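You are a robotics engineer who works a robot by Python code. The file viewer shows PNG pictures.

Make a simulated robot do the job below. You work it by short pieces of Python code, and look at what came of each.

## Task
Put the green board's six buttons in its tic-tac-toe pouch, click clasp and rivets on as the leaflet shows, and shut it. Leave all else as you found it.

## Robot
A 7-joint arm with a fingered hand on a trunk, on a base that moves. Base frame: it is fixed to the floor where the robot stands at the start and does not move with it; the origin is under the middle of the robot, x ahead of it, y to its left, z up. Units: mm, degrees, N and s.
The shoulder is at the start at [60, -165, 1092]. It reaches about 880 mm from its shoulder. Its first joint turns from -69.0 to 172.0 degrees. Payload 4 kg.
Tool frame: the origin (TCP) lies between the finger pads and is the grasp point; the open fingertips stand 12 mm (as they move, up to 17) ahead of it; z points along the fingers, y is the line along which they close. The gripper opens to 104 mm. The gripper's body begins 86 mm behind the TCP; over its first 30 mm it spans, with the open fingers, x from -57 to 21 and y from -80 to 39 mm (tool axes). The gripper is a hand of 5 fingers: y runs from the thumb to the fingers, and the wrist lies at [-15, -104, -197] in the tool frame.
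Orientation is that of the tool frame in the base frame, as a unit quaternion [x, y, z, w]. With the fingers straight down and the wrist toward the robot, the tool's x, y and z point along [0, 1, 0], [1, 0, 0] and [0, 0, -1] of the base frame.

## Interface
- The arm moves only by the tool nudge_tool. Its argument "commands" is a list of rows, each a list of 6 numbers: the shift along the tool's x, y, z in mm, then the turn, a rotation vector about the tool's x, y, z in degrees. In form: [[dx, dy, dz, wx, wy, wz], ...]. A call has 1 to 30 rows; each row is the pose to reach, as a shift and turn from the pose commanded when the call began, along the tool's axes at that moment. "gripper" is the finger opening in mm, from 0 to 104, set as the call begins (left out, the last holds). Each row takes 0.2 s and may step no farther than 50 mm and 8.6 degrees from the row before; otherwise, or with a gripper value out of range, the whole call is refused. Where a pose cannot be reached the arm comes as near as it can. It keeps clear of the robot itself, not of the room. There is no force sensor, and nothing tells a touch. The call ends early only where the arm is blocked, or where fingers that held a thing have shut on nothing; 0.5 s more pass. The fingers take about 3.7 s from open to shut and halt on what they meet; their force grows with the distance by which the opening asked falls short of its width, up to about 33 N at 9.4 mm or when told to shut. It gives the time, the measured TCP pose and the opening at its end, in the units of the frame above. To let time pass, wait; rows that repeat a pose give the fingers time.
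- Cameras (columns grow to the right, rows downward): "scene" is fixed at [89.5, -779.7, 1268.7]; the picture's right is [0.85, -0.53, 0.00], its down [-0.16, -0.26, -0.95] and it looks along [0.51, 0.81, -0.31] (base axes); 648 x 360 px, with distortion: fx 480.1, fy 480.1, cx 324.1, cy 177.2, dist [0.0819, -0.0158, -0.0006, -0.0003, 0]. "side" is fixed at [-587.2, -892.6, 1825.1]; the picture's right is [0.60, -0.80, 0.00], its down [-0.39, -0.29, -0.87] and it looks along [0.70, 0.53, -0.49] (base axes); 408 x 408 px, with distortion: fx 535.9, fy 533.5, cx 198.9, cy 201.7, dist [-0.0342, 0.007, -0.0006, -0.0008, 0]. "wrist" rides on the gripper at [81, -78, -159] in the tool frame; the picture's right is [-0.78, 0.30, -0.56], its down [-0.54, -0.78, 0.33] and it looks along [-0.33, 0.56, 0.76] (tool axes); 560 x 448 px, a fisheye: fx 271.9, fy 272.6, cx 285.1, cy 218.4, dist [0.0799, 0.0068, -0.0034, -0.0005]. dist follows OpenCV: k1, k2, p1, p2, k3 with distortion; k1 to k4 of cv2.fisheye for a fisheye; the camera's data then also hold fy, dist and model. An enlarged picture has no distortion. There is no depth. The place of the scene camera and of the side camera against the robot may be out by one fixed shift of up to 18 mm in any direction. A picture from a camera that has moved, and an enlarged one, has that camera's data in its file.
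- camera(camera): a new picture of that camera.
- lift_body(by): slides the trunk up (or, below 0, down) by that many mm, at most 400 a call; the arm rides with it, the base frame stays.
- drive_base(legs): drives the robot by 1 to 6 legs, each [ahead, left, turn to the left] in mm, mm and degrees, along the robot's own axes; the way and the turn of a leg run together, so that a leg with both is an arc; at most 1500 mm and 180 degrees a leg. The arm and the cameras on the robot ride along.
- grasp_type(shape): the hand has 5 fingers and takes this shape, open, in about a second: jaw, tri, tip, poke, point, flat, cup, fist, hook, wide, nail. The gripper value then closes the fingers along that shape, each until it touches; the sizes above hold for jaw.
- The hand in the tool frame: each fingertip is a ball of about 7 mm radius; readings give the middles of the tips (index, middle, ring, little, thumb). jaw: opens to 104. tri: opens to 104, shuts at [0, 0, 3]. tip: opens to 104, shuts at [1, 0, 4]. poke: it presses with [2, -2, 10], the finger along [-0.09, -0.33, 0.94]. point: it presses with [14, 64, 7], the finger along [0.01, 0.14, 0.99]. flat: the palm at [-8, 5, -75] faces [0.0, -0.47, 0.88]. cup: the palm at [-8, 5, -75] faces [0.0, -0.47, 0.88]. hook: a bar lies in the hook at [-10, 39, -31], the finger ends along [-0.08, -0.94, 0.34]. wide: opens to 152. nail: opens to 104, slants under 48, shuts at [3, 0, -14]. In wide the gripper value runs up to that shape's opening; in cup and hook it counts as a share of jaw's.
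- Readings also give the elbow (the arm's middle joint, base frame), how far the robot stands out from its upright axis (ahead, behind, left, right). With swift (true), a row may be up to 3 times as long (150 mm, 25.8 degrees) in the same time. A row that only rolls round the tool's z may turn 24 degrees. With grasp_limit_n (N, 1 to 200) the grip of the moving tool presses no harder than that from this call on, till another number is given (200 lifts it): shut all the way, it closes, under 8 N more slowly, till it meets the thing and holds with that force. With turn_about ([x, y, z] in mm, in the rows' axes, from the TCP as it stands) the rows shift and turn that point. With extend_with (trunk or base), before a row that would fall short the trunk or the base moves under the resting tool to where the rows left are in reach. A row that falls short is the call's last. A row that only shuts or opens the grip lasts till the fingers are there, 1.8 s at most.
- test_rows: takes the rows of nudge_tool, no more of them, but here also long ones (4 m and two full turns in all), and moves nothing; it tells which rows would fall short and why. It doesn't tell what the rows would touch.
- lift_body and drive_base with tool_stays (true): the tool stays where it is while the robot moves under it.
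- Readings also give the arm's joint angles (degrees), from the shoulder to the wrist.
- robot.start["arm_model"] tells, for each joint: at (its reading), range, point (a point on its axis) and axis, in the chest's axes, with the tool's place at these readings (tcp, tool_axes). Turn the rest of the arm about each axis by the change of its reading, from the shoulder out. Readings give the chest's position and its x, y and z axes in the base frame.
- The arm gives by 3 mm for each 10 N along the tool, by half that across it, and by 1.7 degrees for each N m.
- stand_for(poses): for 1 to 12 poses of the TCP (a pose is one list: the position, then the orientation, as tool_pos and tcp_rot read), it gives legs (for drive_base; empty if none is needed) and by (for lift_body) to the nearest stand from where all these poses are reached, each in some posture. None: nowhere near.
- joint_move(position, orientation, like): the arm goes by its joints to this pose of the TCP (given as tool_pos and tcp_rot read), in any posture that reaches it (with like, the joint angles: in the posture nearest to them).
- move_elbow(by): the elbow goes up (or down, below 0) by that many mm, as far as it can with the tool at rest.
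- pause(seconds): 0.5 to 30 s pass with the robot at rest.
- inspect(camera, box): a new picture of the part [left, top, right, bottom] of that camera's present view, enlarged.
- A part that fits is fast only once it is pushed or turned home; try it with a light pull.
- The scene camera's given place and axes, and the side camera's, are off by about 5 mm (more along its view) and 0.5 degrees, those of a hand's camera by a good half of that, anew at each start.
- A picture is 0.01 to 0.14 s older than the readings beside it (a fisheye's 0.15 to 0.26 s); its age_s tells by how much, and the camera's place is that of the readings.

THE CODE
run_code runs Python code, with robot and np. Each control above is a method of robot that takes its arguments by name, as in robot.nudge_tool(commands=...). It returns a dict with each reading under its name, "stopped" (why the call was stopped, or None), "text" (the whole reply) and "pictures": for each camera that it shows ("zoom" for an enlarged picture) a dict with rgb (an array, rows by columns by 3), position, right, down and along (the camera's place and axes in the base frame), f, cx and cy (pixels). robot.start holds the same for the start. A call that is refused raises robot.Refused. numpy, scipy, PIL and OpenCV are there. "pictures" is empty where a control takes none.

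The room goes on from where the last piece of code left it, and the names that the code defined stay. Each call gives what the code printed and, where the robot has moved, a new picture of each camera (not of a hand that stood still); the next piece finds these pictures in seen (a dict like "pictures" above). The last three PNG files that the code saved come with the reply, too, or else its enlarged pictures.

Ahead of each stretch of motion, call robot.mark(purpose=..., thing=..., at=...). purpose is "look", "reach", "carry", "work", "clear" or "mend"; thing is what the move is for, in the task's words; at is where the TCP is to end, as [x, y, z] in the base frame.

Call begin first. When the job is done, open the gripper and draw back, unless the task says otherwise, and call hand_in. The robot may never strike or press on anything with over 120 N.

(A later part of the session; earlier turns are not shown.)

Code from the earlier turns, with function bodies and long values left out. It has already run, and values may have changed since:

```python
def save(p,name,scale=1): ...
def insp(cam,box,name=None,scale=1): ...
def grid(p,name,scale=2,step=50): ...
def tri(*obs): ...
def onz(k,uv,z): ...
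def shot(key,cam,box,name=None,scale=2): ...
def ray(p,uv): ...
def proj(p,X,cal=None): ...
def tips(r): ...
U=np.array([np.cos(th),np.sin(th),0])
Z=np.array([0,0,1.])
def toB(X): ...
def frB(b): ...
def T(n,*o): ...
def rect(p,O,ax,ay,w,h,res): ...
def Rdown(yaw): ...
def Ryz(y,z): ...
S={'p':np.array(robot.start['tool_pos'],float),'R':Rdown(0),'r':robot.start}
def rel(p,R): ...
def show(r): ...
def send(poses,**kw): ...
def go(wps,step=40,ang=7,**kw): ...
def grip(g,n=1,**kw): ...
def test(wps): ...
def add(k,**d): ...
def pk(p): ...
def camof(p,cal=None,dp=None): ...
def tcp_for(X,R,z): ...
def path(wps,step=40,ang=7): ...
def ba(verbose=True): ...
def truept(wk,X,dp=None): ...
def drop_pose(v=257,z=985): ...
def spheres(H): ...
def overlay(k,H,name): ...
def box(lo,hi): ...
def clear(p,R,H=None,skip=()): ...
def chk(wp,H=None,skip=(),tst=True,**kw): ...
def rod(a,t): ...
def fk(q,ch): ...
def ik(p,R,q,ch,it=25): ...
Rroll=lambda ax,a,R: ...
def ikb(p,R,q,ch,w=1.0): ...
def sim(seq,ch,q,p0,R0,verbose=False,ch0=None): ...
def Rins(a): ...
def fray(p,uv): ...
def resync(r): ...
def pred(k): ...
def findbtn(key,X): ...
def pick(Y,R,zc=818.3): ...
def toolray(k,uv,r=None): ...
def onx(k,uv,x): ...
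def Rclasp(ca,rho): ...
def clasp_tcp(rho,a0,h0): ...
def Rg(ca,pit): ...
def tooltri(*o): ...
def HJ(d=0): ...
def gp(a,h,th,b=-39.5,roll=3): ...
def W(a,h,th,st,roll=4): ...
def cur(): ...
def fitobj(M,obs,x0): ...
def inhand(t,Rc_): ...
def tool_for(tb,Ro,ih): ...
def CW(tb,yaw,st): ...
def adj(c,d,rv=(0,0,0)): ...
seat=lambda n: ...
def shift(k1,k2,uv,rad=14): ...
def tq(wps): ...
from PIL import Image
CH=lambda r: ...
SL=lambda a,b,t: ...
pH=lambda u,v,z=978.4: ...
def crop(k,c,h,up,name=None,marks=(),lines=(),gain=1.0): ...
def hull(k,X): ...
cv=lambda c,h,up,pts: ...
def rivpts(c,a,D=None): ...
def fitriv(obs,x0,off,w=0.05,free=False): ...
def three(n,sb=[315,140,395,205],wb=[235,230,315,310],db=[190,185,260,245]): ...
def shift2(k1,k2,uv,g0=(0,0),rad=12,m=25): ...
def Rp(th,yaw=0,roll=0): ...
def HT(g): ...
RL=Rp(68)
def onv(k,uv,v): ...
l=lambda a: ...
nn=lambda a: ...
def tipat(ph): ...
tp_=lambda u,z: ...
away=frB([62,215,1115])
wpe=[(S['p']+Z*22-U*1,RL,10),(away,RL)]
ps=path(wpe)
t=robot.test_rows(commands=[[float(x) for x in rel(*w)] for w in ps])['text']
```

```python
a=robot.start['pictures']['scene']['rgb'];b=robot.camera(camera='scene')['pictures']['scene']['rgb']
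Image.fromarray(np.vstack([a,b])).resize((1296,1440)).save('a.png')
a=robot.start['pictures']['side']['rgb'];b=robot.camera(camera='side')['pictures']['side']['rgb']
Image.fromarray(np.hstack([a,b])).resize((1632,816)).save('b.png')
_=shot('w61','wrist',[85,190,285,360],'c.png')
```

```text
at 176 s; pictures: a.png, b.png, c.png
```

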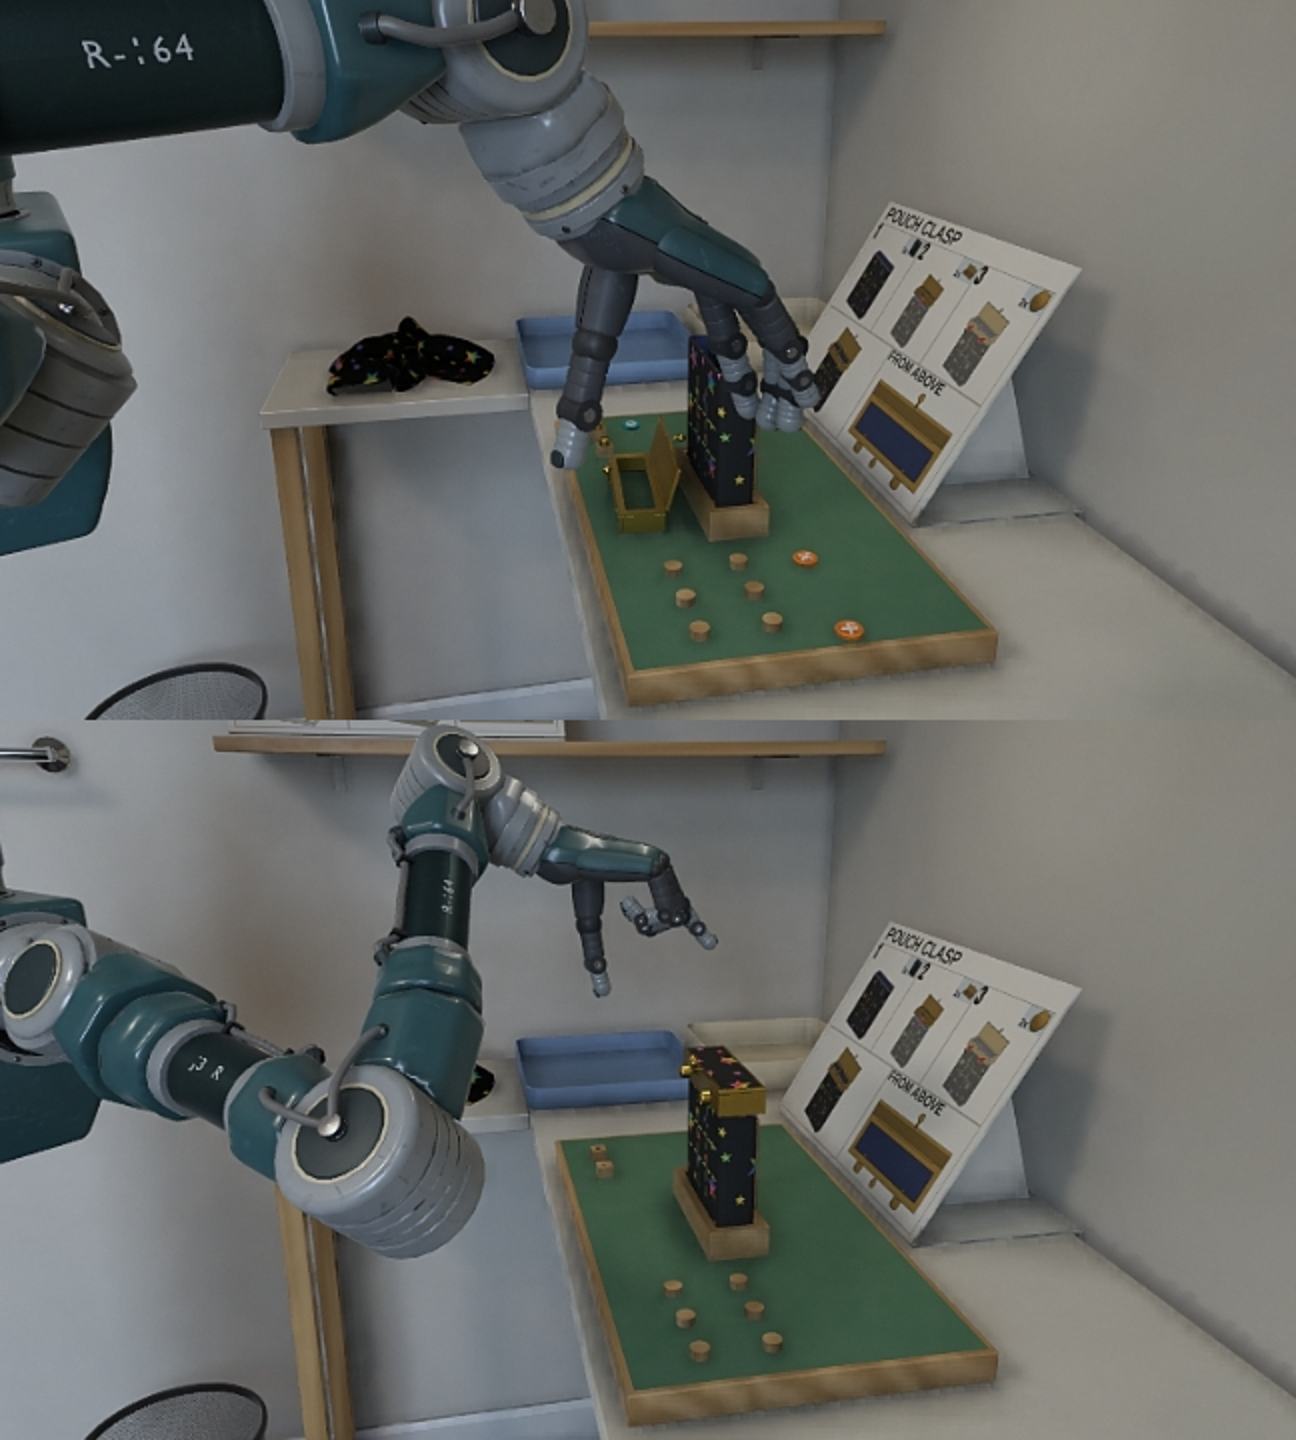

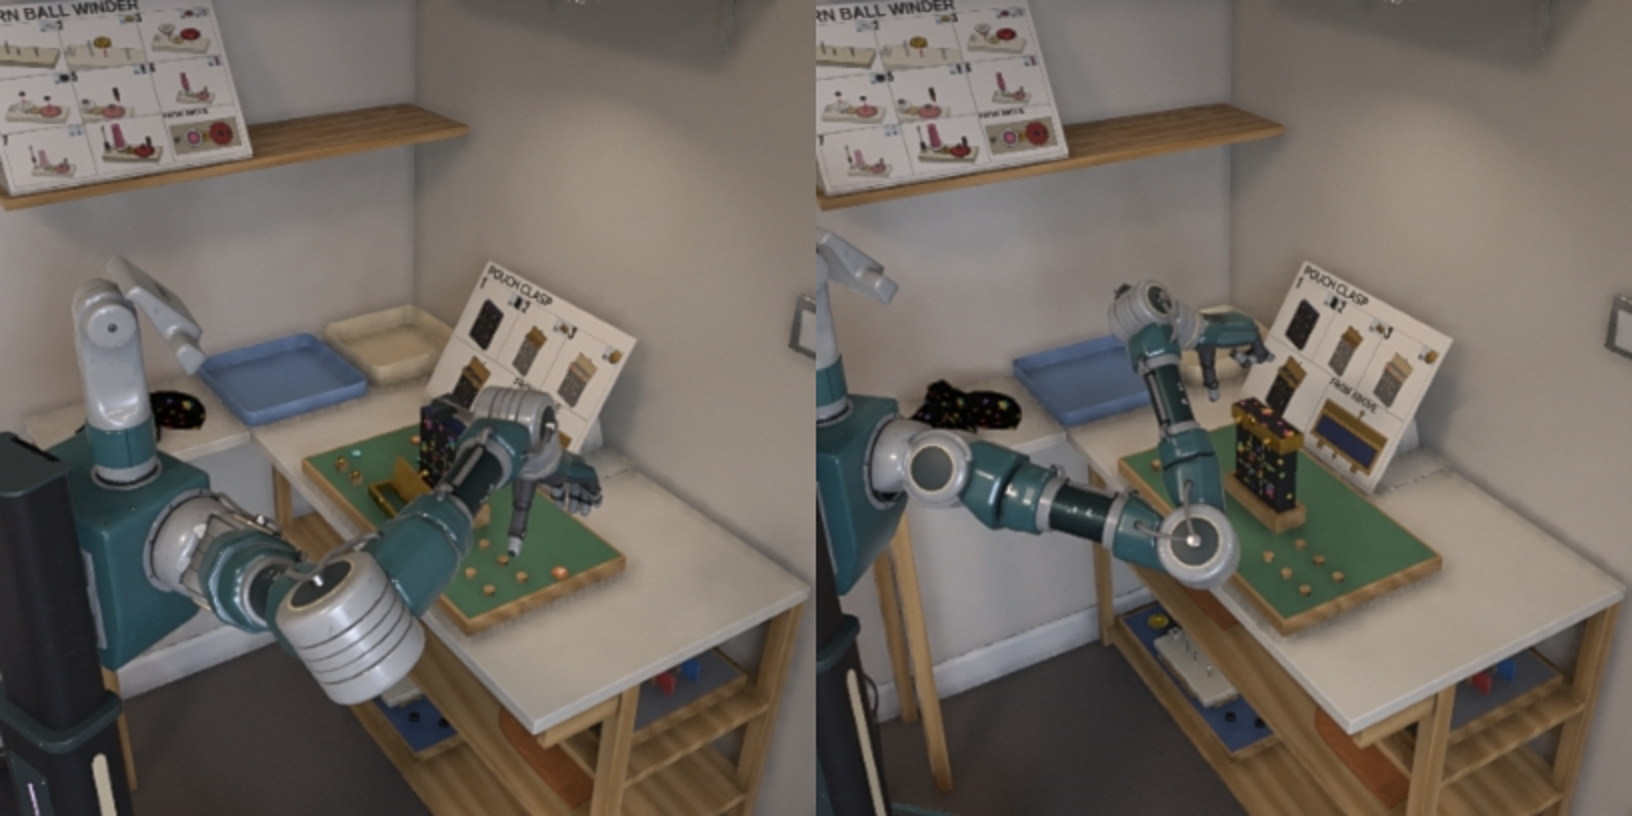

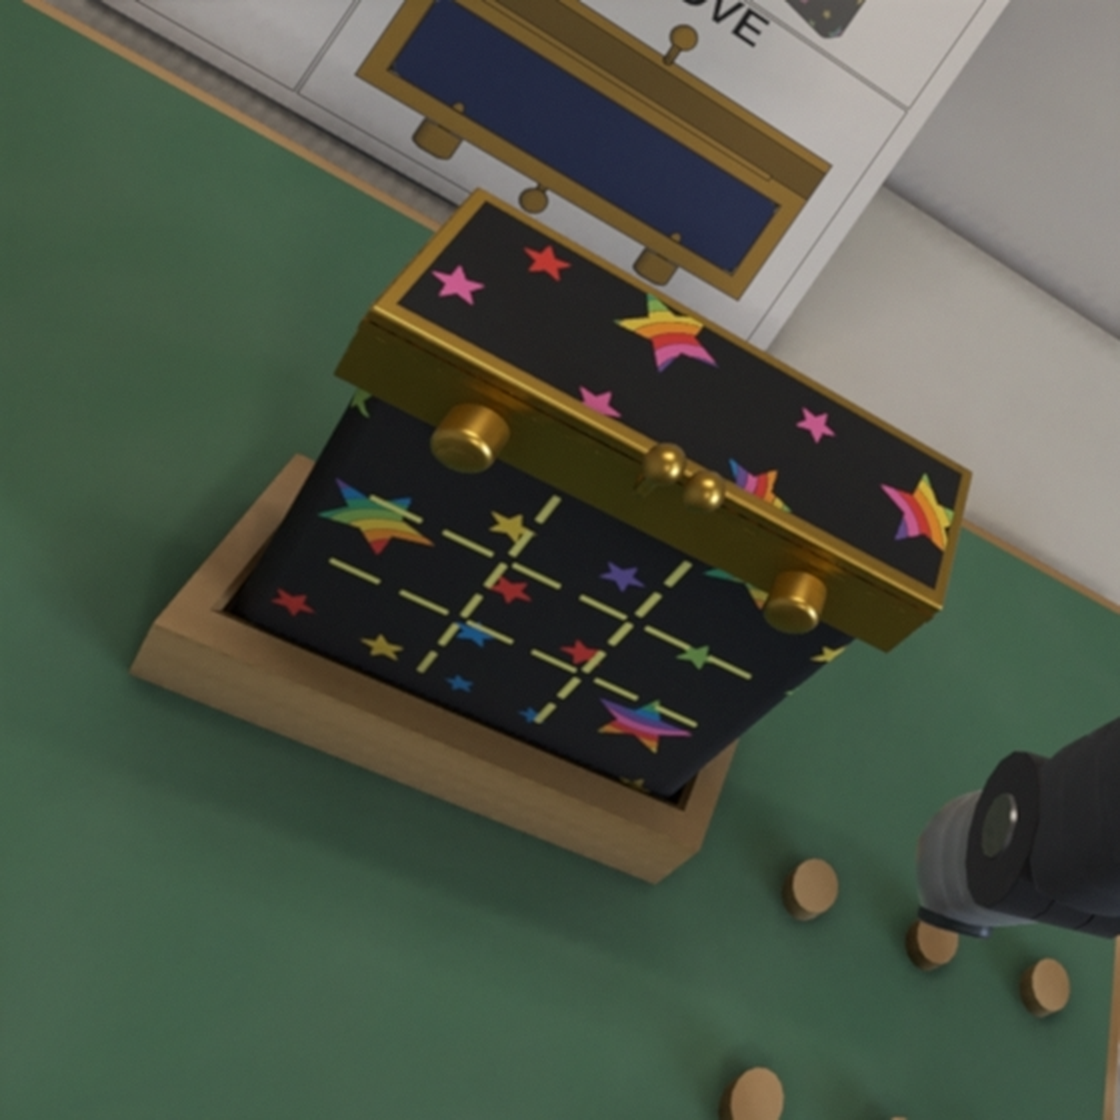

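Request:
hand_in()

```text
Handed in.
```

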